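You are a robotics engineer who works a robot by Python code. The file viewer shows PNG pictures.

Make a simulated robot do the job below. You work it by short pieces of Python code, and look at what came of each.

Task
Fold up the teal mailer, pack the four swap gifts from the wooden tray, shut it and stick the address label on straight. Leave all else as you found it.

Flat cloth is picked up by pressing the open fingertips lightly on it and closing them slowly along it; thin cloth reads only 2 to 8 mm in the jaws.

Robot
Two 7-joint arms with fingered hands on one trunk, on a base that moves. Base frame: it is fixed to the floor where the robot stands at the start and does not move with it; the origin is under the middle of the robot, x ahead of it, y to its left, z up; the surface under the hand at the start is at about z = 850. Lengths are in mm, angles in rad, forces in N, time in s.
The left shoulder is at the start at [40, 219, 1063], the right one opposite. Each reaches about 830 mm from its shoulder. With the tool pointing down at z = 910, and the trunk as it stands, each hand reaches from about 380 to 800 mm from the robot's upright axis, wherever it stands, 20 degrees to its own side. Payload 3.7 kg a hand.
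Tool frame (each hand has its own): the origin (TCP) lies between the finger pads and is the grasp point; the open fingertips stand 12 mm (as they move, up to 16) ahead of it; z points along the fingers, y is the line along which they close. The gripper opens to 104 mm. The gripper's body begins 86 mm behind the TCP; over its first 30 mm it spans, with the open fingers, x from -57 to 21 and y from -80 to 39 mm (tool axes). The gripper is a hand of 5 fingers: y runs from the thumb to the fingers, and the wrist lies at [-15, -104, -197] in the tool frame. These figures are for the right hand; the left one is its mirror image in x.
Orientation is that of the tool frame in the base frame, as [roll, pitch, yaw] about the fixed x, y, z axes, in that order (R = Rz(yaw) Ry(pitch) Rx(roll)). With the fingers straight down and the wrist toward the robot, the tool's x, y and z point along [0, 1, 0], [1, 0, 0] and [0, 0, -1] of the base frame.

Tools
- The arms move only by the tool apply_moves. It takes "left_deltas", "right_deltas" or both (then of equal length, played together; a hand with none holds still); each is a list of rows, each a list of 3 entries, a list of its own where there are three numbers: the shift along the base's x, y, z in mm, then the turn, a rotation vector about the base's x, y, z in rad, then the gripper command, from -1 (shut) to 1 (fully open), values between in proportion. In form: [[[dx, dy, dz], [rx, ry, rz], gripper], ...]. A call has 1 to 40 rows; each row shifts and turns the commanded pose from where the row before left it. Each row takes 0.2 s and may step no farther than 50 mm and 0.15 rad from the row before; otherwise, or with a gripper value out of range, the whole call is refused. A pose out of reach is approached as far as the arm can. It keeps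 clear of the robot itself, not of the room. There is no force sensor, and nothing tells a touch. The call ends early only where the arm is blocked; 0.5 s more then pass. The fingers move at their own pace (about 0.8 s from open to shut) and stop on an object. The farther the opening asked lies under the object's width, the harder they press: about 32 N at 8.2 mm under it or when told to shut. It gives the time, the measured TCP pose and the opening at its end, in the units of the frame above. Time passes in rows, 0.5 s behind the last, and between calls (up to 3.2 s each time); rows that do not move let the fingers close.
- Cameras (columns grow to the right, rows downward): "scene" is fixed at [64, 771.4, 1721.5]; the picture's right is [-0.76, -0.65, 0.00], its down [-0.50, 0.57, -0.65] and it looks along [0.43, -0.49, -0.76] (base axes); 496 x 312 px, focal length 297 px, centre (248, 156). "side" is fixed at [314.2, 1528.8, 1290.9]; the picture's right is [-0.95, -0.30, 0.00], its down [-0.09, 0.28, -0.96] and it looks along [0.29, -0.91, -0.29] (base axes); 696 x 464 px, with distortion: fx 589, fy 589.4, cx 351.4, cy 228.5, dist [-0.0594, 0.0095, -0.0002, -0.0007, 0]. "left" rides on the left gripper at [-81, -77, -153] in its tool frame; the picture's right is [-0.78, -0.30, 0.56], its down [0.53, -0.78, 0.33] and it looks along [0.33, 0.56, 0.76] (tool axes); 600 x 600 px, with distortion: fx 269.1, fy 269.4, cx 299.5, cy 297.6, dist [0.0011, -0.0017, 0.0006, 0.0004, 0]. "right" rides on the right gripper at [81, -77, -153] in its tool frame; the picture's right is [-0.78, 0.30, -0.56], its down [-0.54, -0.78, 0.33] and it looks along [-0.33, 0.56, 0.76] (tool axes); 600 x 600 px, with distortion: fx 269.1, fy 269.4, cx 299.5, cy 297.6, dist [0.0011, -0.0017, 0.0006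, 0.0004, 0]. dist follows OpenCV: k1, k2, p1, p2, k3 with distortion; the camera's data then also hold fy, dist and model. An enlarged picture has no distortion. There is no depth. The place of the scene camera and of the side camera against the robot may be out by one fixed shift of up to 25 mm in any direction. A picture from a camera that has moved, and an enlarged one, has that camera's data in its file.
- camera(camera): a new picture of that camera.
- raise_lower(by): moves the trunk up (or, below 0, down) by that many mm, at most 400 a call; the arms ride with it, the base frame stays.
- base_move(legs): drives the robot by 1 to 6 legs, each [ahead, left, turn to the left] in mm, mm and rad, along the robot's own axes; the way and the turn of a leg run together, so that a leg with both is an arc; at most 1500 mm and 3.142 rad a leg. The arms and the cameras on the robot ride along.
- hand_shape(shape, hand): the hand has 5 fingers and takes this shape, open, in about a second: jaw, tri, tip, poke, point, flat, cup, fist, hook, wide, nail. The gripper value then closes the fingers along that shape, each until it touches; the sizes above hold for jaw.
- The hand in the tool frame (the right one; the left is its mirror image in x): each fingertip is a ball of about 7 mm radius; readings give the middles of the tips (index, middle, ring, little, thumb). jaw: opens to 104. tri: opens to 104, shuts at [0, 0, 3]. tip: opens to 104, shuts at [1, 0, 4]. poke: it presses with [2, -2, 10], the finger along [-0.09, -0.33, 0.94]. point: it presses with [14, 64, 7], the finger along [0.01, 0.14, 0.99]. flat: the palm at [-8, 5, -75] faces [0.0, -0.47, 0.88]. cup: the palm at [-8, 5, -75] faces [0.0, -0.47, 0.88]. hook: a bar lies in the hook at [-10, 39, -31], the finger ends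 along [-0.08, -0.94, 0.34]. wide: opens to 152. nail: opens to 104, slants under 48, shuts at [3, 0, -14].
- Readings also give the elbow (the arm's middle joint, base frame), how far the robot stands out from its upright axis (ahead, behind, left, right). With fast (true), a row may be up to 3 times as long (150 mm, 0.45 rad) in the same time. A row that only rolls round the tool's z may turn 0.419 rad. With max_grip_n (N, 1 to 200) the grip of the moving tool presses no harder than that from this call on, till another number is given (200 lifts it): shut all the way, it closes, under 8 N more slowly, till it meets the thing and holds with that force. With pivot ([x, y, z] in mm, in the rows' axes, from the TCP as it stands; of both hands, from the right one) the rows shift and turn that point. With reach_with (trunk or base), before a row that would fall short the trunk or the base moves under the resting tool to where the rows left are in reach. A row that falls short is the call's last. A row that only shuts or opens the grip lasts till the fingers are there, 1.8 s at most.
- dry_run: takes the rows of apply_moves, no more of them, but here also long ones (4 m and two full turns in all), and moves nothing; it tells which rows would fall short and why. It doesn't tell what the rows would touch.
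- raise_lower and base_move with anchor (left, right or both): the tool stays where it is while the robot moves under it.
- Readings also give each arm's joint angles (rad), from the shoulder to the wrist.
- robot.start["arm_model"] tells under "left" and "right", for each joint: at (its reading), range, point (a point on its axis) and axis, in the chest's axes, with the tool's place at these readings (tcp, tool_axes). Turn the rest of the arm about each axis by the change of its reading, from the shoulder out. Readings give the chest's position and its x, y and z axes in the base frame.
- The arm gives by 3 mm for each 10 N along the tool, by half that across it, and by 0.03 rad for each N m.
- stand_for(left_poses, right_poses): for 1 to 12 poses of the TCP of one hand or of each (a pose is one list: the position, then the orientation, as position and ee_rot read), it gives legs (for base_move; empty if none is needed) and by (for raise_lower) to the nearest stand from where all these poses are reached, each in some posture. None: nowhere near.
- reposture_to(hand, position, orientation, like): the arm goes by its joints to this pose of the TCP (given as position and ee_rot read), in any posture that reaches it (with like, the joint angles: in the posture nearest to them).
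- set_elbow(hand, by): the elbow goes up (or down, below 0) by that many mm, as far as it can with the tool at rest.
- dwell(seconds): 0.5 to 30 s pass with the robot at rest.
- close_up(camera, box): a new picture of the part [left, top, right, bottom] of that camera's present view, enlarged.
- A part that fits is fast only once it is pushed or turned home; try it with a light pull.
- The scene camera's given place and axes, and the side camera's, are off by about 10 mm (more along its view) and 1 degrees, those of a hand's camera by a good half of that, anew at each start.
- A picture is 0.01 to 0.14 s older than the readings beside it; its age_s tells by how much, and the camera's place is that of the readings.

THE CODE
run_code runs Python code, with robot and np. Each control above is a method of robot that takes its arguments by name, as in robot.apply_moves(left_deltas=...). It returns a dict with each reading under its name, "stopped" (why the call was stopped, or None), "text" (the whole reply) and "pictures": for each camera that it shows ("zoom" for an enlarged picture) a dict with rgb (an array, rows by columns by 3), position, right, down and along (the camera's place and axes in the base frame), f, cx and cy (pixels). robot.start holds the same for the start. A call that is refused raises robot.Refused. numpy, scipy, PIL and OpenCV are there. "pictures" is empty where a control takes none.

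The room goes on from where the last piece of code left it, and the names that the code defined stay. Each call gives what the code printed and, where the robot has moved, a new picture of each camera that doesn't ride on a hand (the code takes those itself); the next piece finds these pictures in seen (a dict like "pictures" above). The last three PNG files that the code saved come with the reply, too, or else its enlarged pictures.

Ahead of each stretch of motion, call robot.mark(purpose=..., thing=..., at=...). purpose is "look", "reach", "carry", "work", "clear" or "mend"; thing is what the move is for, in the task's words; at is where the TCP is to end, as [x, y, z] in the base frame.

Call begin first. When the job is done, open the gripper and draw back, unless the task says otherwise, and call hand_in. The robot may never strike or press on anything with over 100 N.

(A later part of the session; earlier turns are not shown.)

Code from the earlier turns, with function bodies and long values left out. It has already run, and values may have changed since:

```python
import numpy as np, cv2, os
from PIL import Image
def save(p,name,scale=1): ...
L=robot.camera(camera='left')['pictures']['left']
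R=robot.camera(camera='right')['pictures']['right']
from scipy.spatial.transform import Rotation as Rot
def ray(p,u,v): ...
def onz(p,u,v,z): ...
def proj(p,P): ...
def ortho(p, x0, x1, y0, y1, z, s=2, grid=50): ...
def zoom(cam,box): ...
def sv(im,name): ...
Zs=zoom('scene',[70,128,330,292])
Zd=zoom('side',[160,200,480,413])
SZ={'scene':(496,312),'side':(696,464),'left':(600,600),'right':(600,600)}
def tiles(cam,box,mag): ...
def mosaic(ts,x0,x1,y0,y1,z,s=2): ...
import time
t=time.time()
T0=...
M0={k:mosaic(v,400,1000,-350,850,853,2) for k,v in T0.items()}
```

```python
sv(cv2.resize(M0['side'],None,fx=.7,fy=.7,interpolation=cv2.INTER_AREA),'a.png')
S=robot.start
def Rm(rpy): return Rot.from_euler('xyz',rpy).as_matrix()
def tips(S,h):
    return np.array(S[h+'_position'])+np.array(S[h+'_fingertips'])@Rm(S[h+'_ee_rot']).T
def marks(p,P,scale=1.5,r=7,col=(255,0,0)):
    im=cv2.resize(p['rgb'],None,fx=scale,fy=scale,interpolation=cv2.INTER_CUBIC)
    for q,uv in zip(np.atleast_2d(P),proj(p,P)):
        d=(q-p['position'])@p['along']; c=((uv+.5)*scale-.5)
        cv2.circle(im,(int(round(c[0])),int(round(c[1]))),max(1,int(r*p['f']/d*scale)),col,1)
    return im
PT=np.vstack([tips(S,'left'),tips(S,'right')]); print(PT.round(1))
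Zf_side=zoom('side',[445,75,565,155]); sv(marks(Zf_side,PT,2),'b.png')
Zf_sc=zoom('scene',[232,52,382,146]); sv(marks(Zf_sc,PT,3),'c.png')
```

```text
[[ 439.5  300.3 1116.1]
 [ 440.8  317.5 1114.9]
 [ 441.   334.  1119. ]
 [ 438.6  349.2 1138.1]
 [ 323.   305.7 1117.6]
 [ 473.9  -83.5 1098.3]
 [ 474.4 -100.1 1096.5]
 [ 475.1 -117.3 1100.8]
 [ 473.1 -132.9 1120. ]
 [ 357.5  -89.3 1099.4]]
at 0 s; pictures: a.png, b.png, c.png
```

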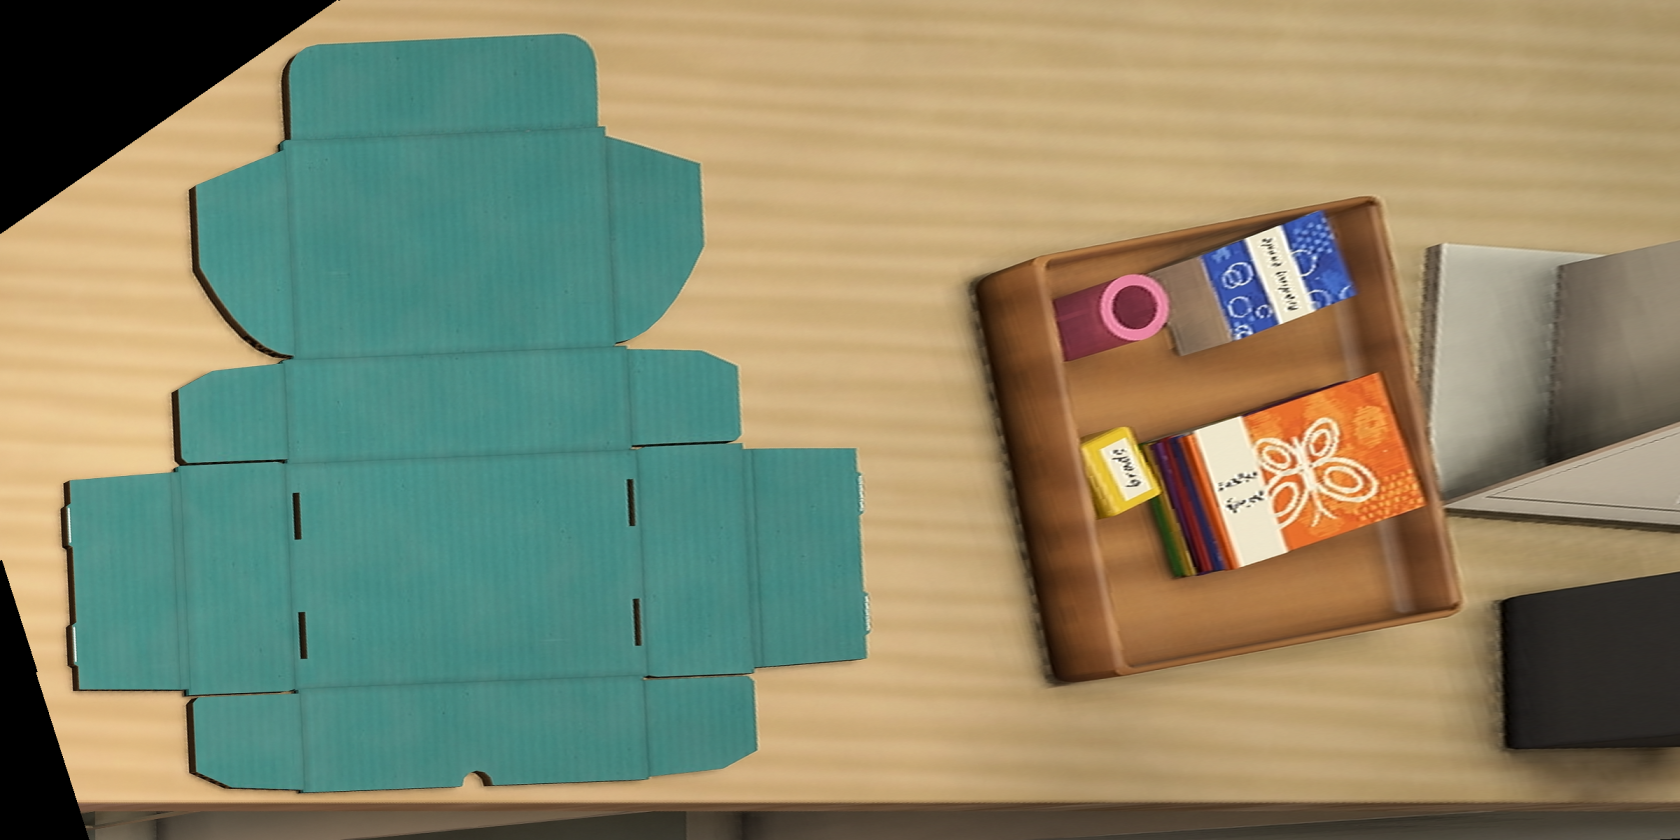

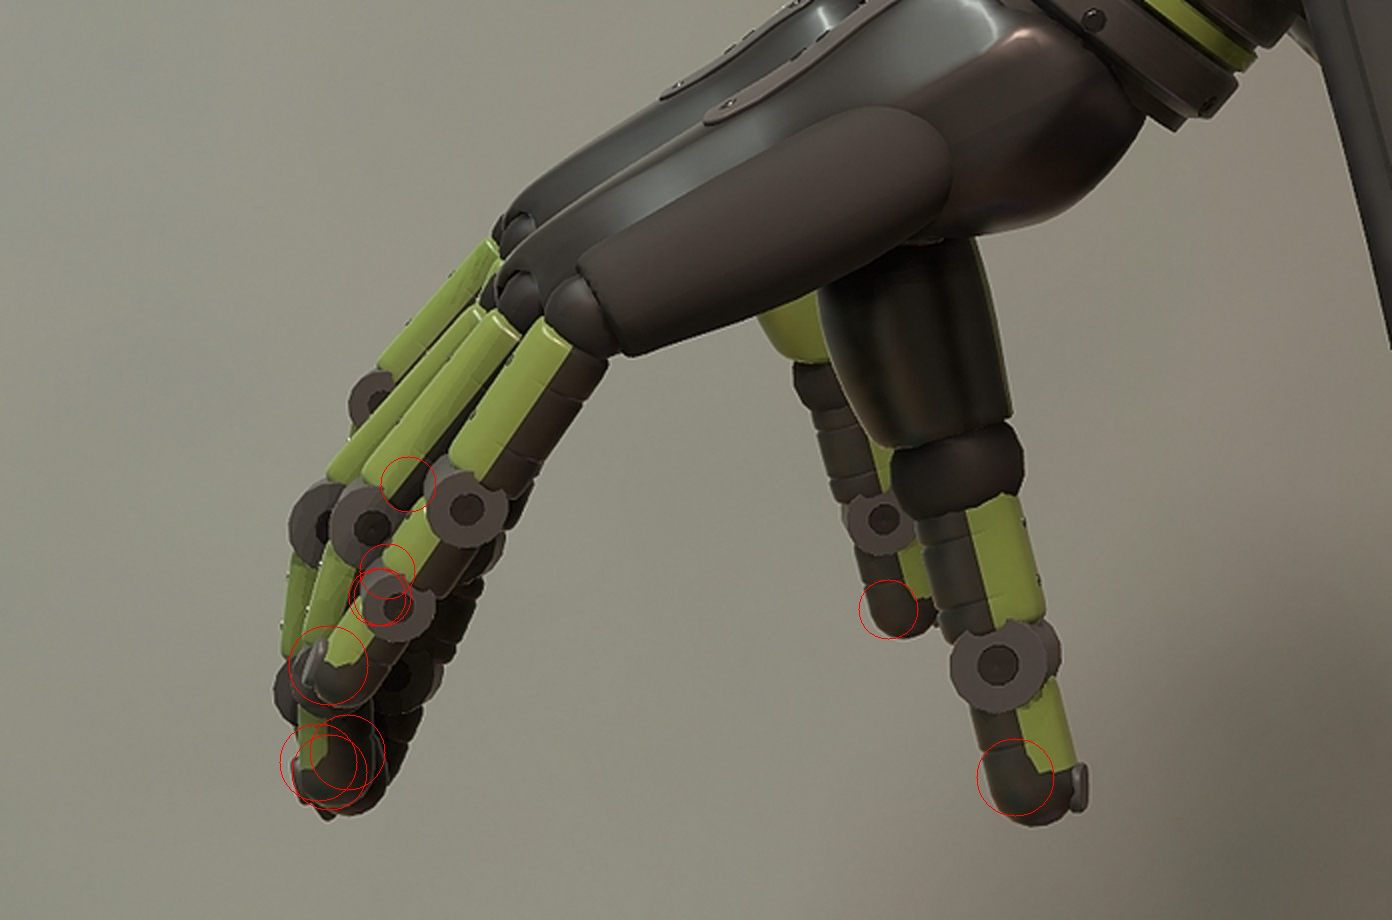

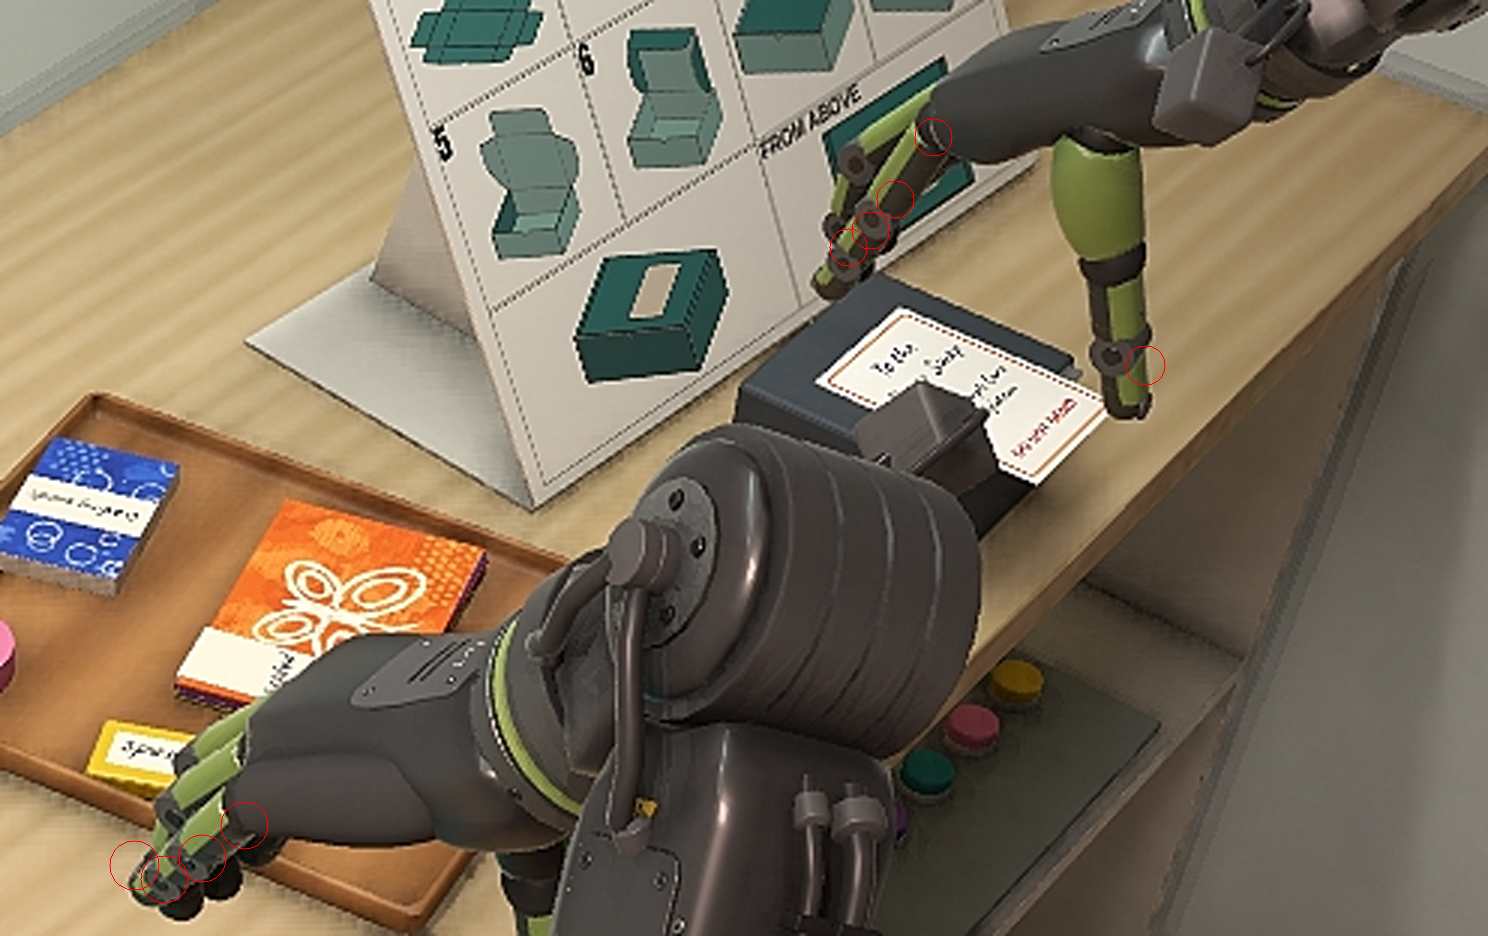

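```python
Zf_l=zoom('left',[170,230,410,470]); sv(marks(Zf_l,tips(S,'left'),2),'a.png')
Zf_r=zoom('right',[200,225,440,465]); sv(marks(Zf_r,tips(S,'right'),2),'b.png')
Zf_sc2=zoom('scene',[236,118,319,170]); sv(marks(Zf_sc2,PT,2.5),'c.png')
```

```text
at 0 s; pictures: a.png, b.png, c.png
```

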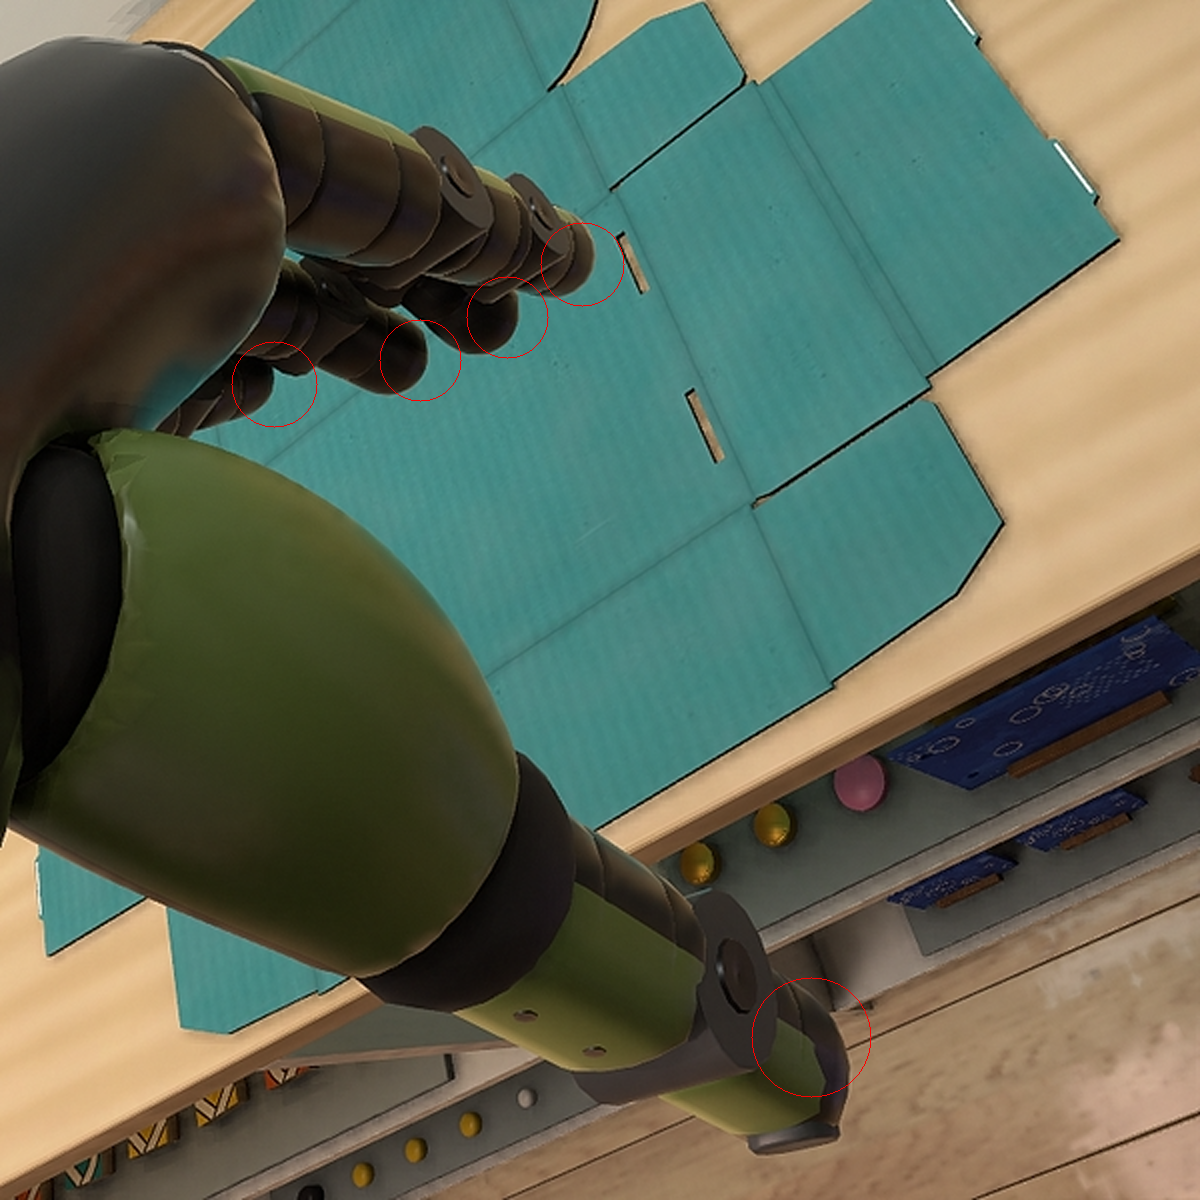

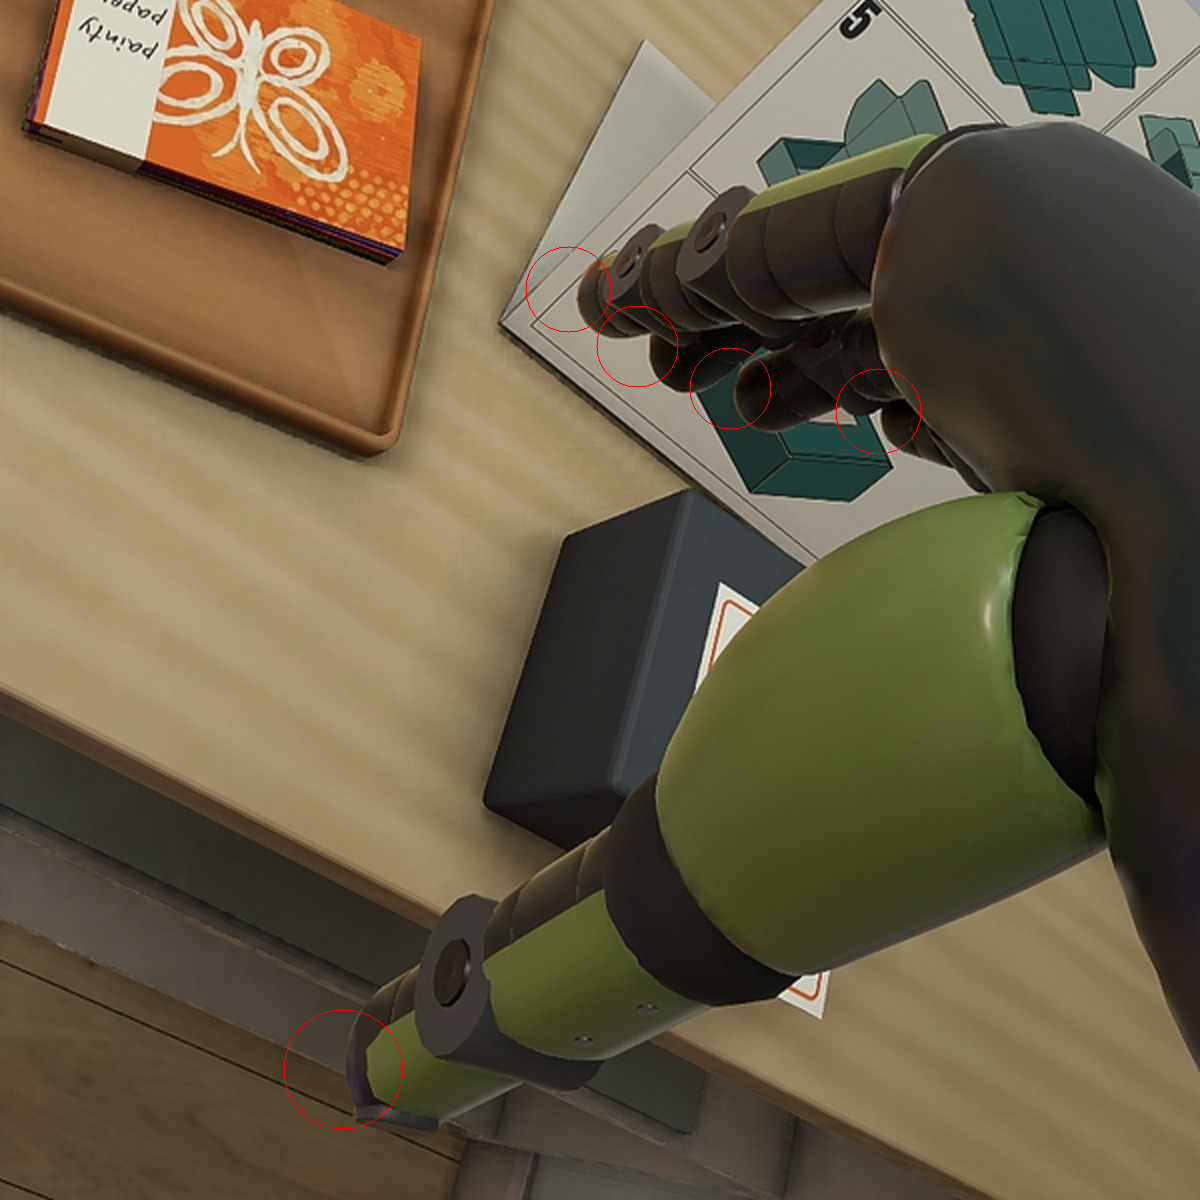

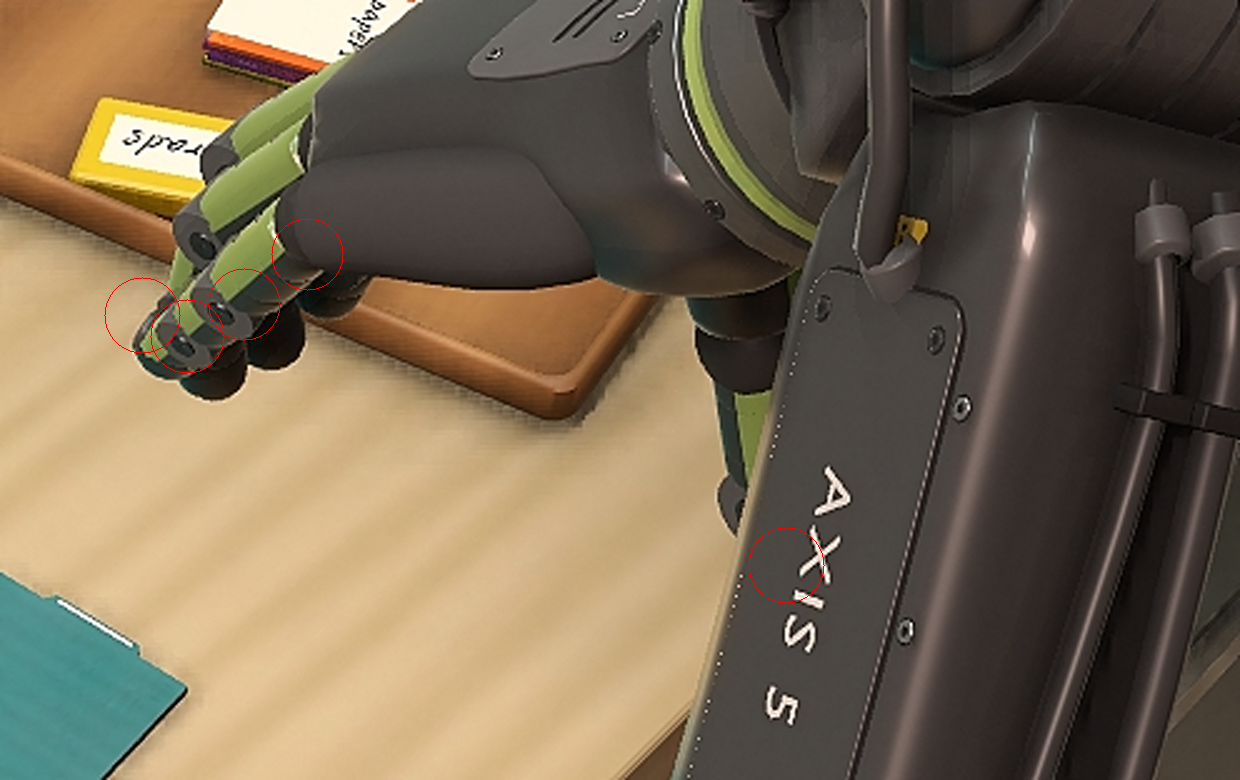

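```python
from scipy.optimize import least_squares
CAMS=['scene','side','left','right']
OBS=[]  # (cam, origin, dir, Rtool or None, key, sigma_rad)
def toolR(S,cam): return Rm(S[cam+'_ee_rot']) if cam in('left','right') else np.eye(3)
def addm(key,**kw):
    for cam,(c,r) in kw.items():
        P=np.array([1000-r/1.4,850-c/1.4,853.]); o=np.array(T0[cam][0]['position'],float); d=P-o; n=np.linalg.norm(d)
        OBS.append((cam,o,d/n,toolR(S,cam),key,0.5/n))
def addp(key,cam,p,u,v,scale,St,sig=1.0,dist=None):
    o,d=ray(p,(u+.5)/scale-.5,(v+.5)/scale-.5)
    n=dist or np.linalg.norm(np.array(key)-o)
    OBS.append((cam,o,d,toolR(St,cam),key,sig/n))
addm('P1',scene=(854,457),side=(856,448),left=(852,439),right=(882,428))
addm('P2',scene=(863,663),side=(866,658),left=(861,652),right=(888,639))
addm('P3',scene=(706,177),side=(699,164),left=(698,150),right=(732,137))
addm('P4',scene=(709,260),side=(703,246),left=(701,236),right=(735,221))
addm('P5',scene=(103,693),side=(79,689),left=(57,681))
addm('P6',scene=(94,487),side=(70,481))
addm('P7',scene=(218,196),side=(195,187))
addm('P8',scene=(654,780),side=(649,778),left=(643,773))
addm('P9',scene=(321,793),side=(303,791),left=(291,786))
addm('P10',scene=(741,376),side=(737,366),left=(734,354),right=(767,344))
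addm('P11',scene=(758,753),side=(758,750),left=(750,745))
addm('P12',scene=(637.5,509.5),side=(631,502),left=(625,492))
addm('P13',scene=(643,626.5),side=(637,622),left=(631,614))
addm('P14',scene=(314,522.5),side=(297,516))
addm('P15',scene=(319,640),side=(303,635.5))
addm('P16',scene=(615,140),side=(605,127),left=(604,111),right=(640,97))
addm('Q1',scene=(1252,232),side=(1324,210),left=(1259,201),right=(1280,185))
addm('Q2',scene=(1283,313),side=(1355,296),left=(1292,287),right=(1311,273))
addm('Q3',scene=(1138,272),side=(1202,254),left=(1139,245),right=(1159,231))
addm('Q4',scene=(1170,355),side=(1234,341),left=(1171,331),right=(1191,317))
addm('Q5',scene=(1302,387),side=(1380,372),left=(1312,365),right=(1330,352))
addm('Q6',scene=(1345,515),side=(1425,506),left=(1358,499),right=(1373,488))
addm('Q7',scene=(1063,324),side=(1135,307),left=(1058,295),right=(1073,283))
addm('Q8',scene=(1415,259),side=(1441,244),left=(1432,239),right=(1465,222))
tl,tr=[list(map(tuple,tips(S,h))) for h in('left','right')]
for k,uv in [(tl[4],(1029,787)),(tr[4],(899,608)),(tl[3],(341,672)),(tl[2],(336,775))]: addp(k,'side',Zf_side,*uv,2,S,1.2)
for k,uv in [(tr[4],(1126,400)),(tr[0],(831,283))]: addp(k,'scene',Zf_sc,*uv,3,S,1.5)
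for k,uv in [(tl[1],(212,366)),(tl[0],(273,337))]: addp(k,'scene',Zf_sc2,*uv,2.5,S,1.2)
for k,uv in [(tl[0],(553,256)),(tl[1],(478,313)),(tl[2],(387,353)),(tl[4],(790,1060))]: addp(k,'left',Zf_l,*uv,2,S,1.0)
for k,uv in [(tr[0],(619,296)),(tr[1],(690,351)),(tr[2],(775,391)),(tr[4],(405,1070))]: addp(k,'right',Zf_r,*uv,2,S,1.0)
CAL={}; PTS={}
def BA(zfix=None,verbose=True):
    keys=sorted({o[4] for o in OBS if isinstance(o[4],str)})
    x0=[np.zeros(24),[853.]]
    for k in keys:
        A=np.zeros((3,3));b=np.zeros(3)
        for c,o,d,Rt,kk,s in OBS:
            if kk==k: M=np.eye(3)-np.outer(d,d); A+=M; b+=M@o
        x0.append(np.linalg.solve(A,b))
    x0=np.concatenate(x0)
    def res(x):
        r=[]; C=x[:24].reshape(4,6); Pp=dict(zip(keys,x[25:].reshape(-1,3)))
        Rc=[Rot.from_rotvec(C[i,3:]).as_matrix() for i in range(4)]
        for c,o,d,Rt,k,s in OBS:
            i=CAMS.index(c); o2=o+Rt@C[i,:3]; d2=Rt@Rc[i]@Rt.T@d
            P=Pp[k] if isinstance(k,str) else np.array(k); e=P-o2; e/=np.linalg.norm(e); r.append(np.cross(d2,e)/s)
        r=[np.concatenate(r)]
        for i in range(4):
            r.append(C[i,:3]/(15 if i<2 else 4)); r.append(C[i,3:]/(0.015 if i<2 else 0.008))
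        r.append([(Pp[k][2]-x[24])/0.2 for k in keys if k[0]=='P'])
        if zfix: r.append([(x[24]-zfix)/0.3])
        return np.concatenate(r)
    s=least_squares(res,x0,loss='soft_l1',x_scale='jac'); x=s.x
    cov=np.linalg.inv(s.jac.T@s.jac)
    for i,c in enumerate(CAMS):
        CAL[c]=(x[6*i:6*i+3],Rot.from_rotvec(x[6*i+3:6*i+6]).as_matrix())
        if verbose: print(c,x[6*i:6*i+3].round(1),np.degrees(x[6*i+3:6*i+6]).round(2),np.sqrt(np.diag(cov))[6*i:6*i+3].round(1))
    PTS.update(zip(keys,x[25:].reshape(-1,3)))
    print('z top',x[24].round(1),np.sqrt(cov[24,24]).round(1),'rms',np.sqrt(np.mean(s.fun**2)).round(2))
    r=s.fun[:3*len(OBS)].reshape(-1,3)
    for o,e in zip(OBS,np.linalg.norm(r,axis=1)):
        if e>1.5: print('  res',o[0],o[4] if isinstance(o[4],str) else np.round(o[4]),e.round(1))
BA()
for k,v in PTS.items(): print(k,v.round(1))
```

```text
scene [-3.2 14.9 22.5] [-0.18 -0.01 -0.29] [3.1 2.6 3.9]
side [ 1.7 -5.   7.3] [ 0.29 -0.25 -0.  ] [3.1 7.4 2.3]
left [-0.1 -0.8  6.3] [-0.41 -0.53  0.29] [0.9 0.7 0.8]
right [ 7.3 -5.2 -2.8] [ 0.53  0.54 -0.6 ] [1.2 0.9 1.2]
z top 855.0 1.7 rms 0.85
  res side P4 1.5
  res left P4 2.1
  res left Q4 2.0
  res scene [ 441.  318. 1115.] 7.8
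  res scene [ 439.  300. 1116.] 9.6
  res left [ 323.  306. 1118.] 2.1
  res right [ 357.  -89. 1099.] 2.8
P1 [683.4 235.1 854.9]
P10 [742.9 317.9 855. ]
P11 [467.2 307.3 855. ]
P12 [645.4 394.4 855. ]
P13 [559.6 390.7 855. ]
P14 [636.5 631.2 855. ]
P15 [550.5 627.9 855. ]
P16 [916.  409.1 854.9]
P2 [532.9 229.6 855. ]
P3 [888.5 343.  855. ]
P4 [828.7 341.  854.9]
P5 [512.4 786.6 855. ]
P6 [662.6 792.  855. ]
P7 [875.2 700.4 854.9]
P8 [447.7 382.8 854.9]
P9 [439.  627.  854.9]
Q1 [835.8 -45.4 868.8]
Q2 [776.8 -67.5 868.6]
Q3 [806.2  37.1 868.3]
Q4 [746.6  14.8 868.4]
Q5 [723.1 -80.9 868.9]
Q6 [ 630.7 -111.6  868.7]
Q7 [766.2  94.7 872.2]
Q8 [ 827.7 -177.9  855.1]
at 0 s; pictures: none, as the robot has not moved
```

```python
OBS=[o for o in OBS if not (o[0]=='scene' and o[4] in (tl[0],tl[1]))]
for k,uv in [(tl[2],(212,366)),(tl[1],(273,337)),(tl[0],(333,286))]: addp(k,'scene',Zf_sc2,*uv,2.5,S,1.2)
OBS=[(o[:5]+(o[5]*2.5,)) if (o[0] in('left','right') and o[4] in (tl[4],tr[4])) else o for o in OBS]
BA()
def fix(p,cam,St=None):
    q=dict(p); dt,dR=CAL[cam]
    if cam in('left','right'):
        # recover the tool rotation from the reading
        Rt=toolR(St,cam)
    else: Rt=np.eye(3)
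    q['position']=np.array(p['position'])+Rt@dt; M=Rt@dR@Rt.T
    for a in('right','down','along'): q[a]=M@np.array(p[a])
    q['raw']=p; q['cam']=cam; q['St']=St
    return q
for k,v in PTS.items(): print(k,v.round(1))
```

```text
scene [-4.6 21.8 25.2] [-0.26 -0.02 -0.34] [3.  1.9 3.6]
side [1.8 6.8 8.2] [ 0.29 -0.24 -0.02] [3.1 6.5 2.3]
left [ 0.4 -1.1  6.3] [-0.45 -0.48  0.27] [0.9 0.6 0.8]
right [ 7.6 -5.7 -2.7] [ 0.46  0.48 -0.54] [1.3 0.9 1.2]
z top 852.0 1.5 rms 0.46
  res side P4 1.6
  res left P4 1.9
  res left Q4 1.9
P1 [686.3 236.3 852. ]
P10 [746.3 319.7 852. ]
P11 [468.4 309.  852.1]
P12 [648.  396.9 852.1]
P13 [561.5 393.1 852. ]
P14 [639.  635.5 852.1]
P15 [552.3 632.2 852.1]
P16 [920.8 411.6 852. ]
P2 [534.5 230.7 852. ]
P3 [893. 345. 852.]
P4 [832.7 342.9 852. ]
P5 [514.  792.2 852.1]
P6 [665.4 797.4 852. ]
P7 [879.7 705.  852. ]
P8 [448.7 385.2 852. ]
P9 [440.  631.4 851.9]
Q1 [839.7 -46.4 866.2]
Q2 [780.2 -68.6 865.9]
Q3 [809.9  36.8 865.6]
Q4 [749.8  14.3 865.7]
Q5 [726.1 -82.1 866.2]
Q6 [ 632.9 -112.9  866.1]
Q7 [769.5  94.8 869.5]
Q8 [ 831.6 -180.   852.3]
at 0 s; pictures: none, as the robot has not moved
```

```python
BA(zfix=852.7)
Tc={k:[fix(p,k,S) for p in v] for k,v in T0.items()}
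c0=(PTS['P12']+PTS['P13']+PTS['P14']+PTS['P15'])/4
vv=(PTS['P5']+PTS['P6']-PTS['P1']-PTS['P2']); ang0=np.arctan2(-vv[0],vv[1]); print(c0,np.degrees(ang0))
def mosaicF(ts,O,ex,ey,a0,a1,b0,b1,s=2,grid=10):
    xs=np.arange(a1,a0,-1/s); ys=np.arange(b1,b0,-1/s)
    X,Y=np.meshgrid(xs,ys,indexing='ij'); P=np.array(O)+X.ravel()[:,None]*np.array(ex)+Y.ravel()[:,None]*np.array(ey)
    out=np.zeros(X.shape+(3,),np.uint8); best=np.zeros(X.shape)
    for p in ts:
        uv=proj(p,P).astype(np.float32); u=uv[:,0].reshape(X.shape); v=uv[:,1].reshape(X.shape)
        H,W=p['rgb'].shape[:2]; m=np.minimum(np.minimum(u,W-1-u),np.minimum(v,H-1-v))
        im=cv2.remap(p['rgb'],u,v,cv2.INTER_CUBIC); k=m>best; out[k]=im[k]; best[k]=m[k]
    if grid:
        for x in range(int(np.ceil(a0/grid)*grid),int(a1),grid):
            r=int(round((a1-x)*s)); cv2.line(out,(0,r),(10,r),(255,0,0),1); cv2.putText(out,str(x),(12,r+4),0,0.4,(255,0,0),1)
            for y in range(int(np.ceil(b0/grid)*grid),int(b1),grid):
                c=int(round((b1-y)*s)); cv2.circle(out,(c,r),1,(255,0,0),-1)
        for y in range(int(np.ceil(b0/grid)*grid),int(b1),grid):
            c=int(round((b1-y)*s)); cv2.putText(out,str(y),(c-12,12),0,0.4,(255,0,0),1)
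    return out
ex0=np.array([np.cos(ang0),np.sin(ang0),0]); ey0=np.array([-np.sin(ang0),np.cos(ang0),0])
sv(mosaicF(Tc['scene'],c0,ex0,ey0,-170,170,-300,20,4,20),'a.png')
sv(mosaicF(Tc['scene'],c0,ex0,ey0,130,400,-220,220,3,20),'b.png')
sv(mosaicF(Tc['left'],c0,ex0,ey0,-170,170,-300,20,4,20),'c.png')
```

```text
scene [-3.8 21.5 23.9] [-0.28 -0.02 -0.37] [2.2 1.7 2.4]
side [2.3 4.3 7.8] [ 0.29 -0.25 -0.03] [2.9 3.1 2. ]
left [ 0.5 -1.1  6.3] [-0.44 -0.5   0.3 ] [0.8 0.6 0.8]
right [ 7.9 -5.8 -3. ] [ 0.48  0.48 -0.52] [1.2 0.9 1. ]
z top 852.7 0.3 rms 0.46
  res side P4 1.5
  res left P4 1.8
  res left Q4 2.0
[599.83831951 513.81495517 852.70224375] 2.0920695388999087
at 0 s; pictures: a.png, b.png, c.png
```

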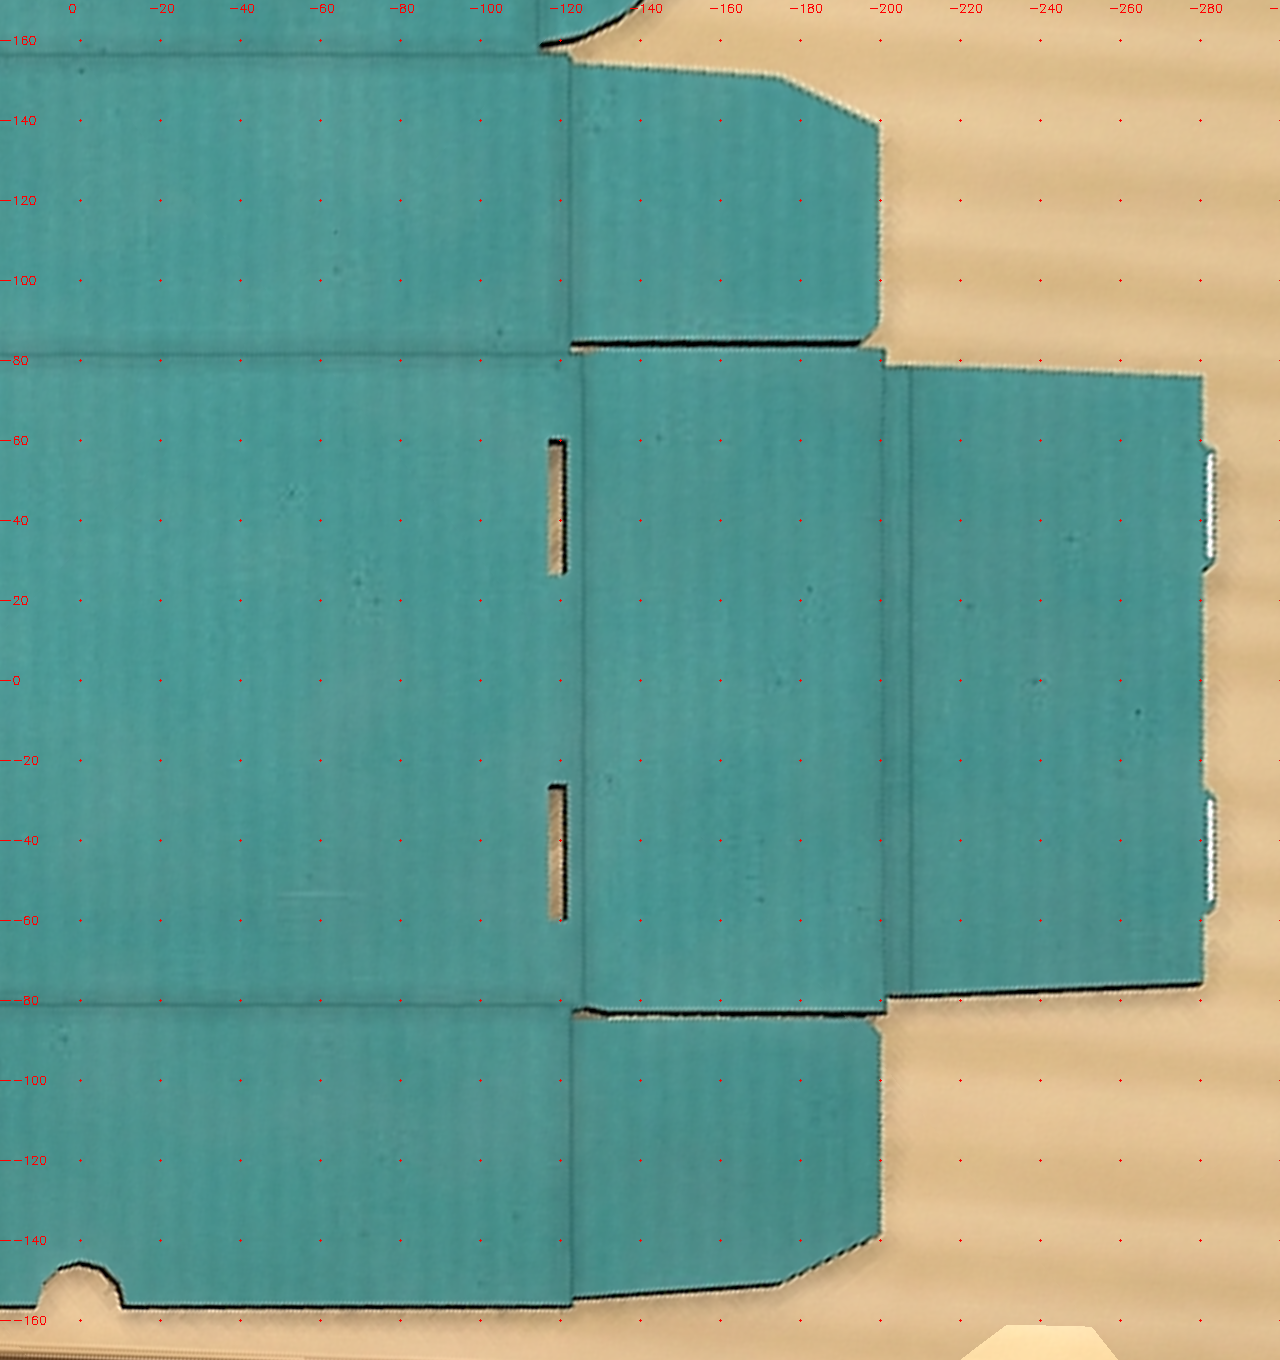

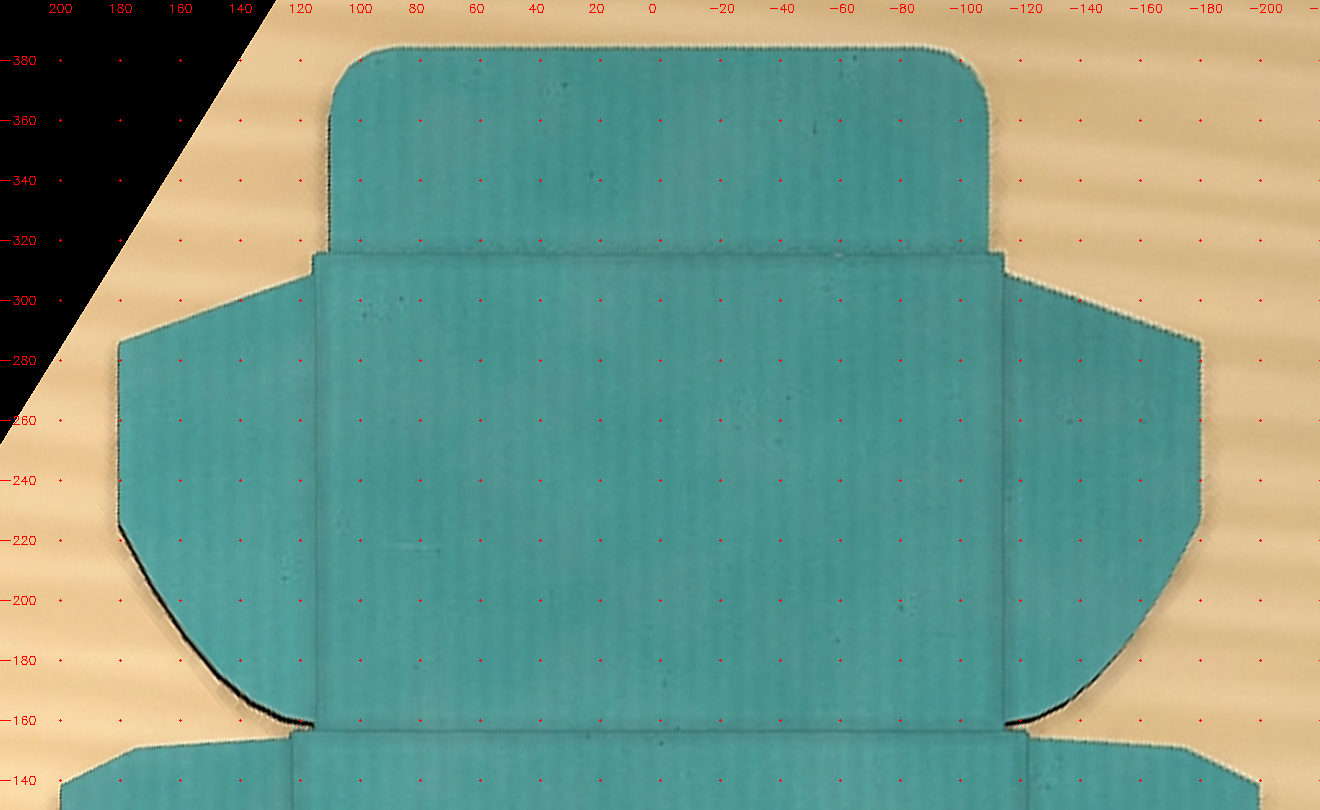

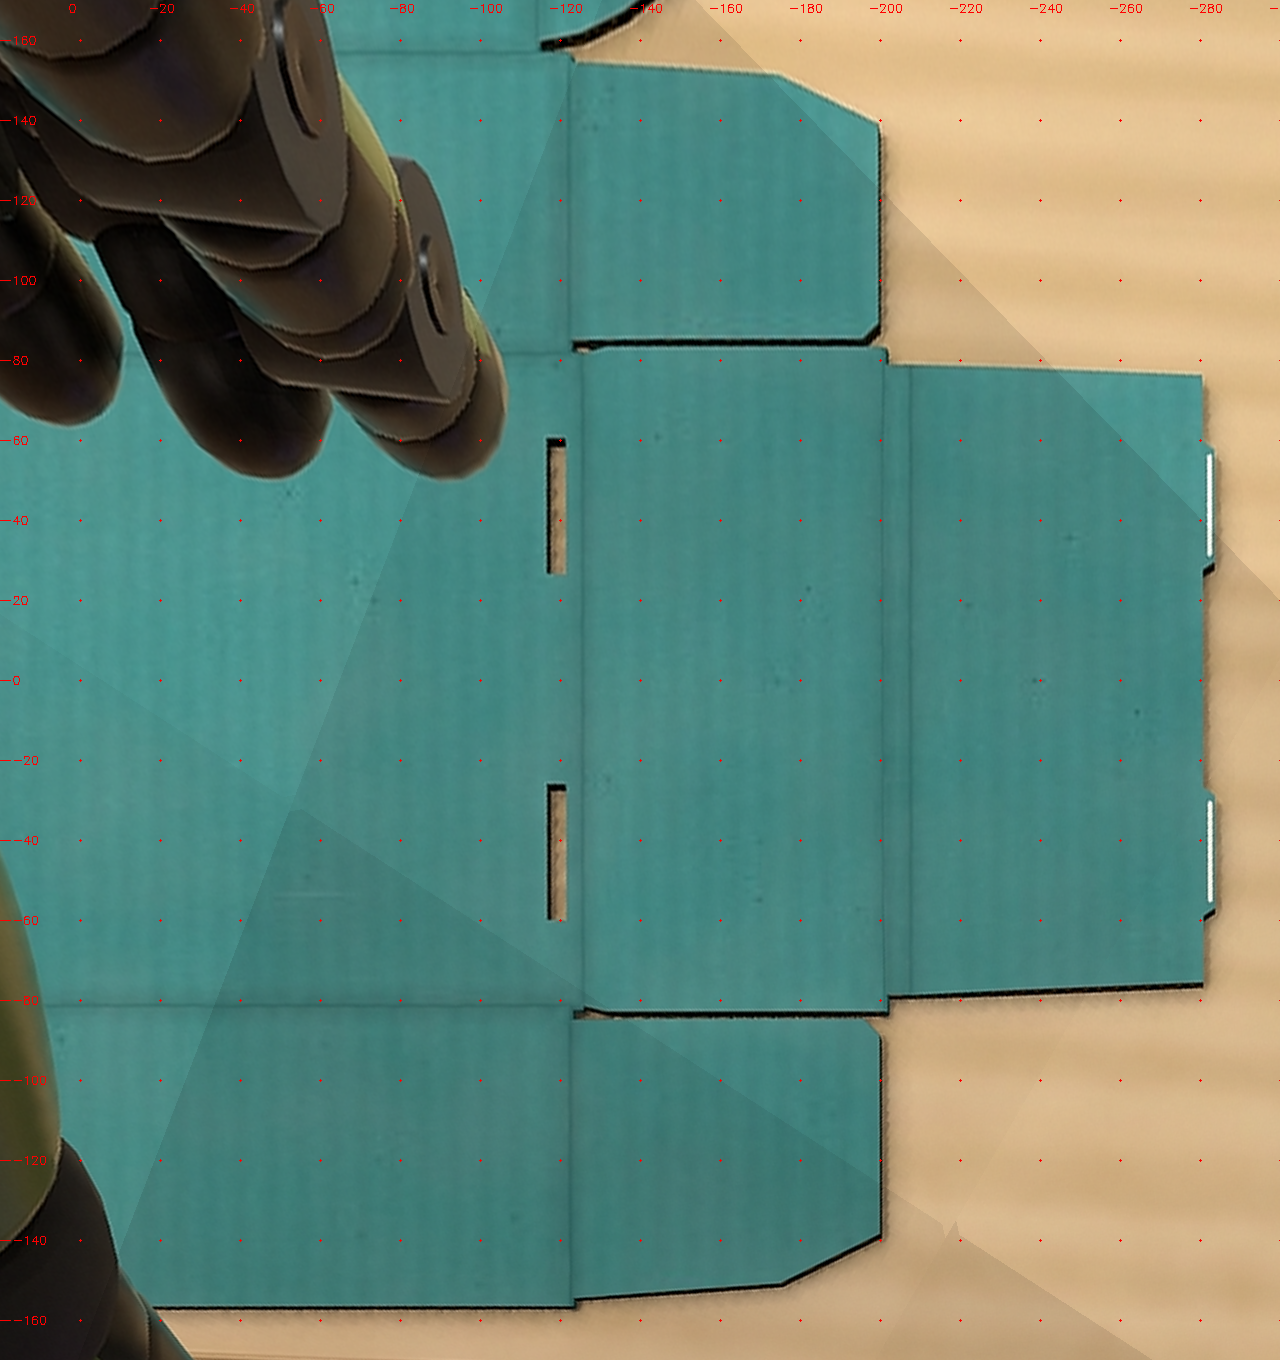

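```python
save(zoom('side',[455,105,571,182]),'a.png',1.6)
save(zoom('scene',[280,190,470,310]),'b.png',2)
save(zoom('side',[470,250,696,464]),'c.png',1.4)
Lc=fix(L,'left',S); Rc=fix(R,'right',S)
sc=fix(S['pictures']['scene'],'scene'); sd=fix(S['pictures']['side'],'side')
for z in (0,50,100,150,200): print(z,onz(Rc,135,530,z).round(),onz(Rc,120,475,z).round(),onz(Rc,65,432,z).round(),onz(Lc,535,470,z).round(),onz(sc,302,272,z).round())
print('edge',onz(sc,140,308,850).round(1),onz(sc,383,66,850).round(1),onz(sd,404,463,850).round(1))
print('wall',onz(sc,0,207,850).round(1),onz(sd,0,362,850).round(1),onz(sd,350,162,850).round(1))
```

```text
0 [  59. -282.    0.] [ 183. -147.    0.] [243.  77.   0.] [139. 212.   0.] [223. 111.   0.]
50 [  70. -271.   50.] [ 189. -141.   50.] [247.  74.  50.] [145. 212.  50.] [218. 131.  50.]
100 [  80. -260.  100.] [ 195. -136.  100.] [250.  71. 100.] [152. 213. 100.] [213. 150. 100.]
150 [  91. -248.  150.] [ 201. -130.  150.] [254.  68. 150.] [158. 213. 150.] [209. 170. 150.]
200 [ 102. -237.  200.] [ 207. -124.  200.] [258.  65. 200.] [165. 214. 200.] [204. 189. 200.]
edge [428.7 816.7 850. ] [ 427.8 -771.5  850. ] [430.6 985.8 850. ]
wall [1063.7  937.5  850. ] [1067.2  952.4  850. ] [1056.7 -762.7  850. ]
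at 0 s; pictures: a.png, b.png, c.png
```

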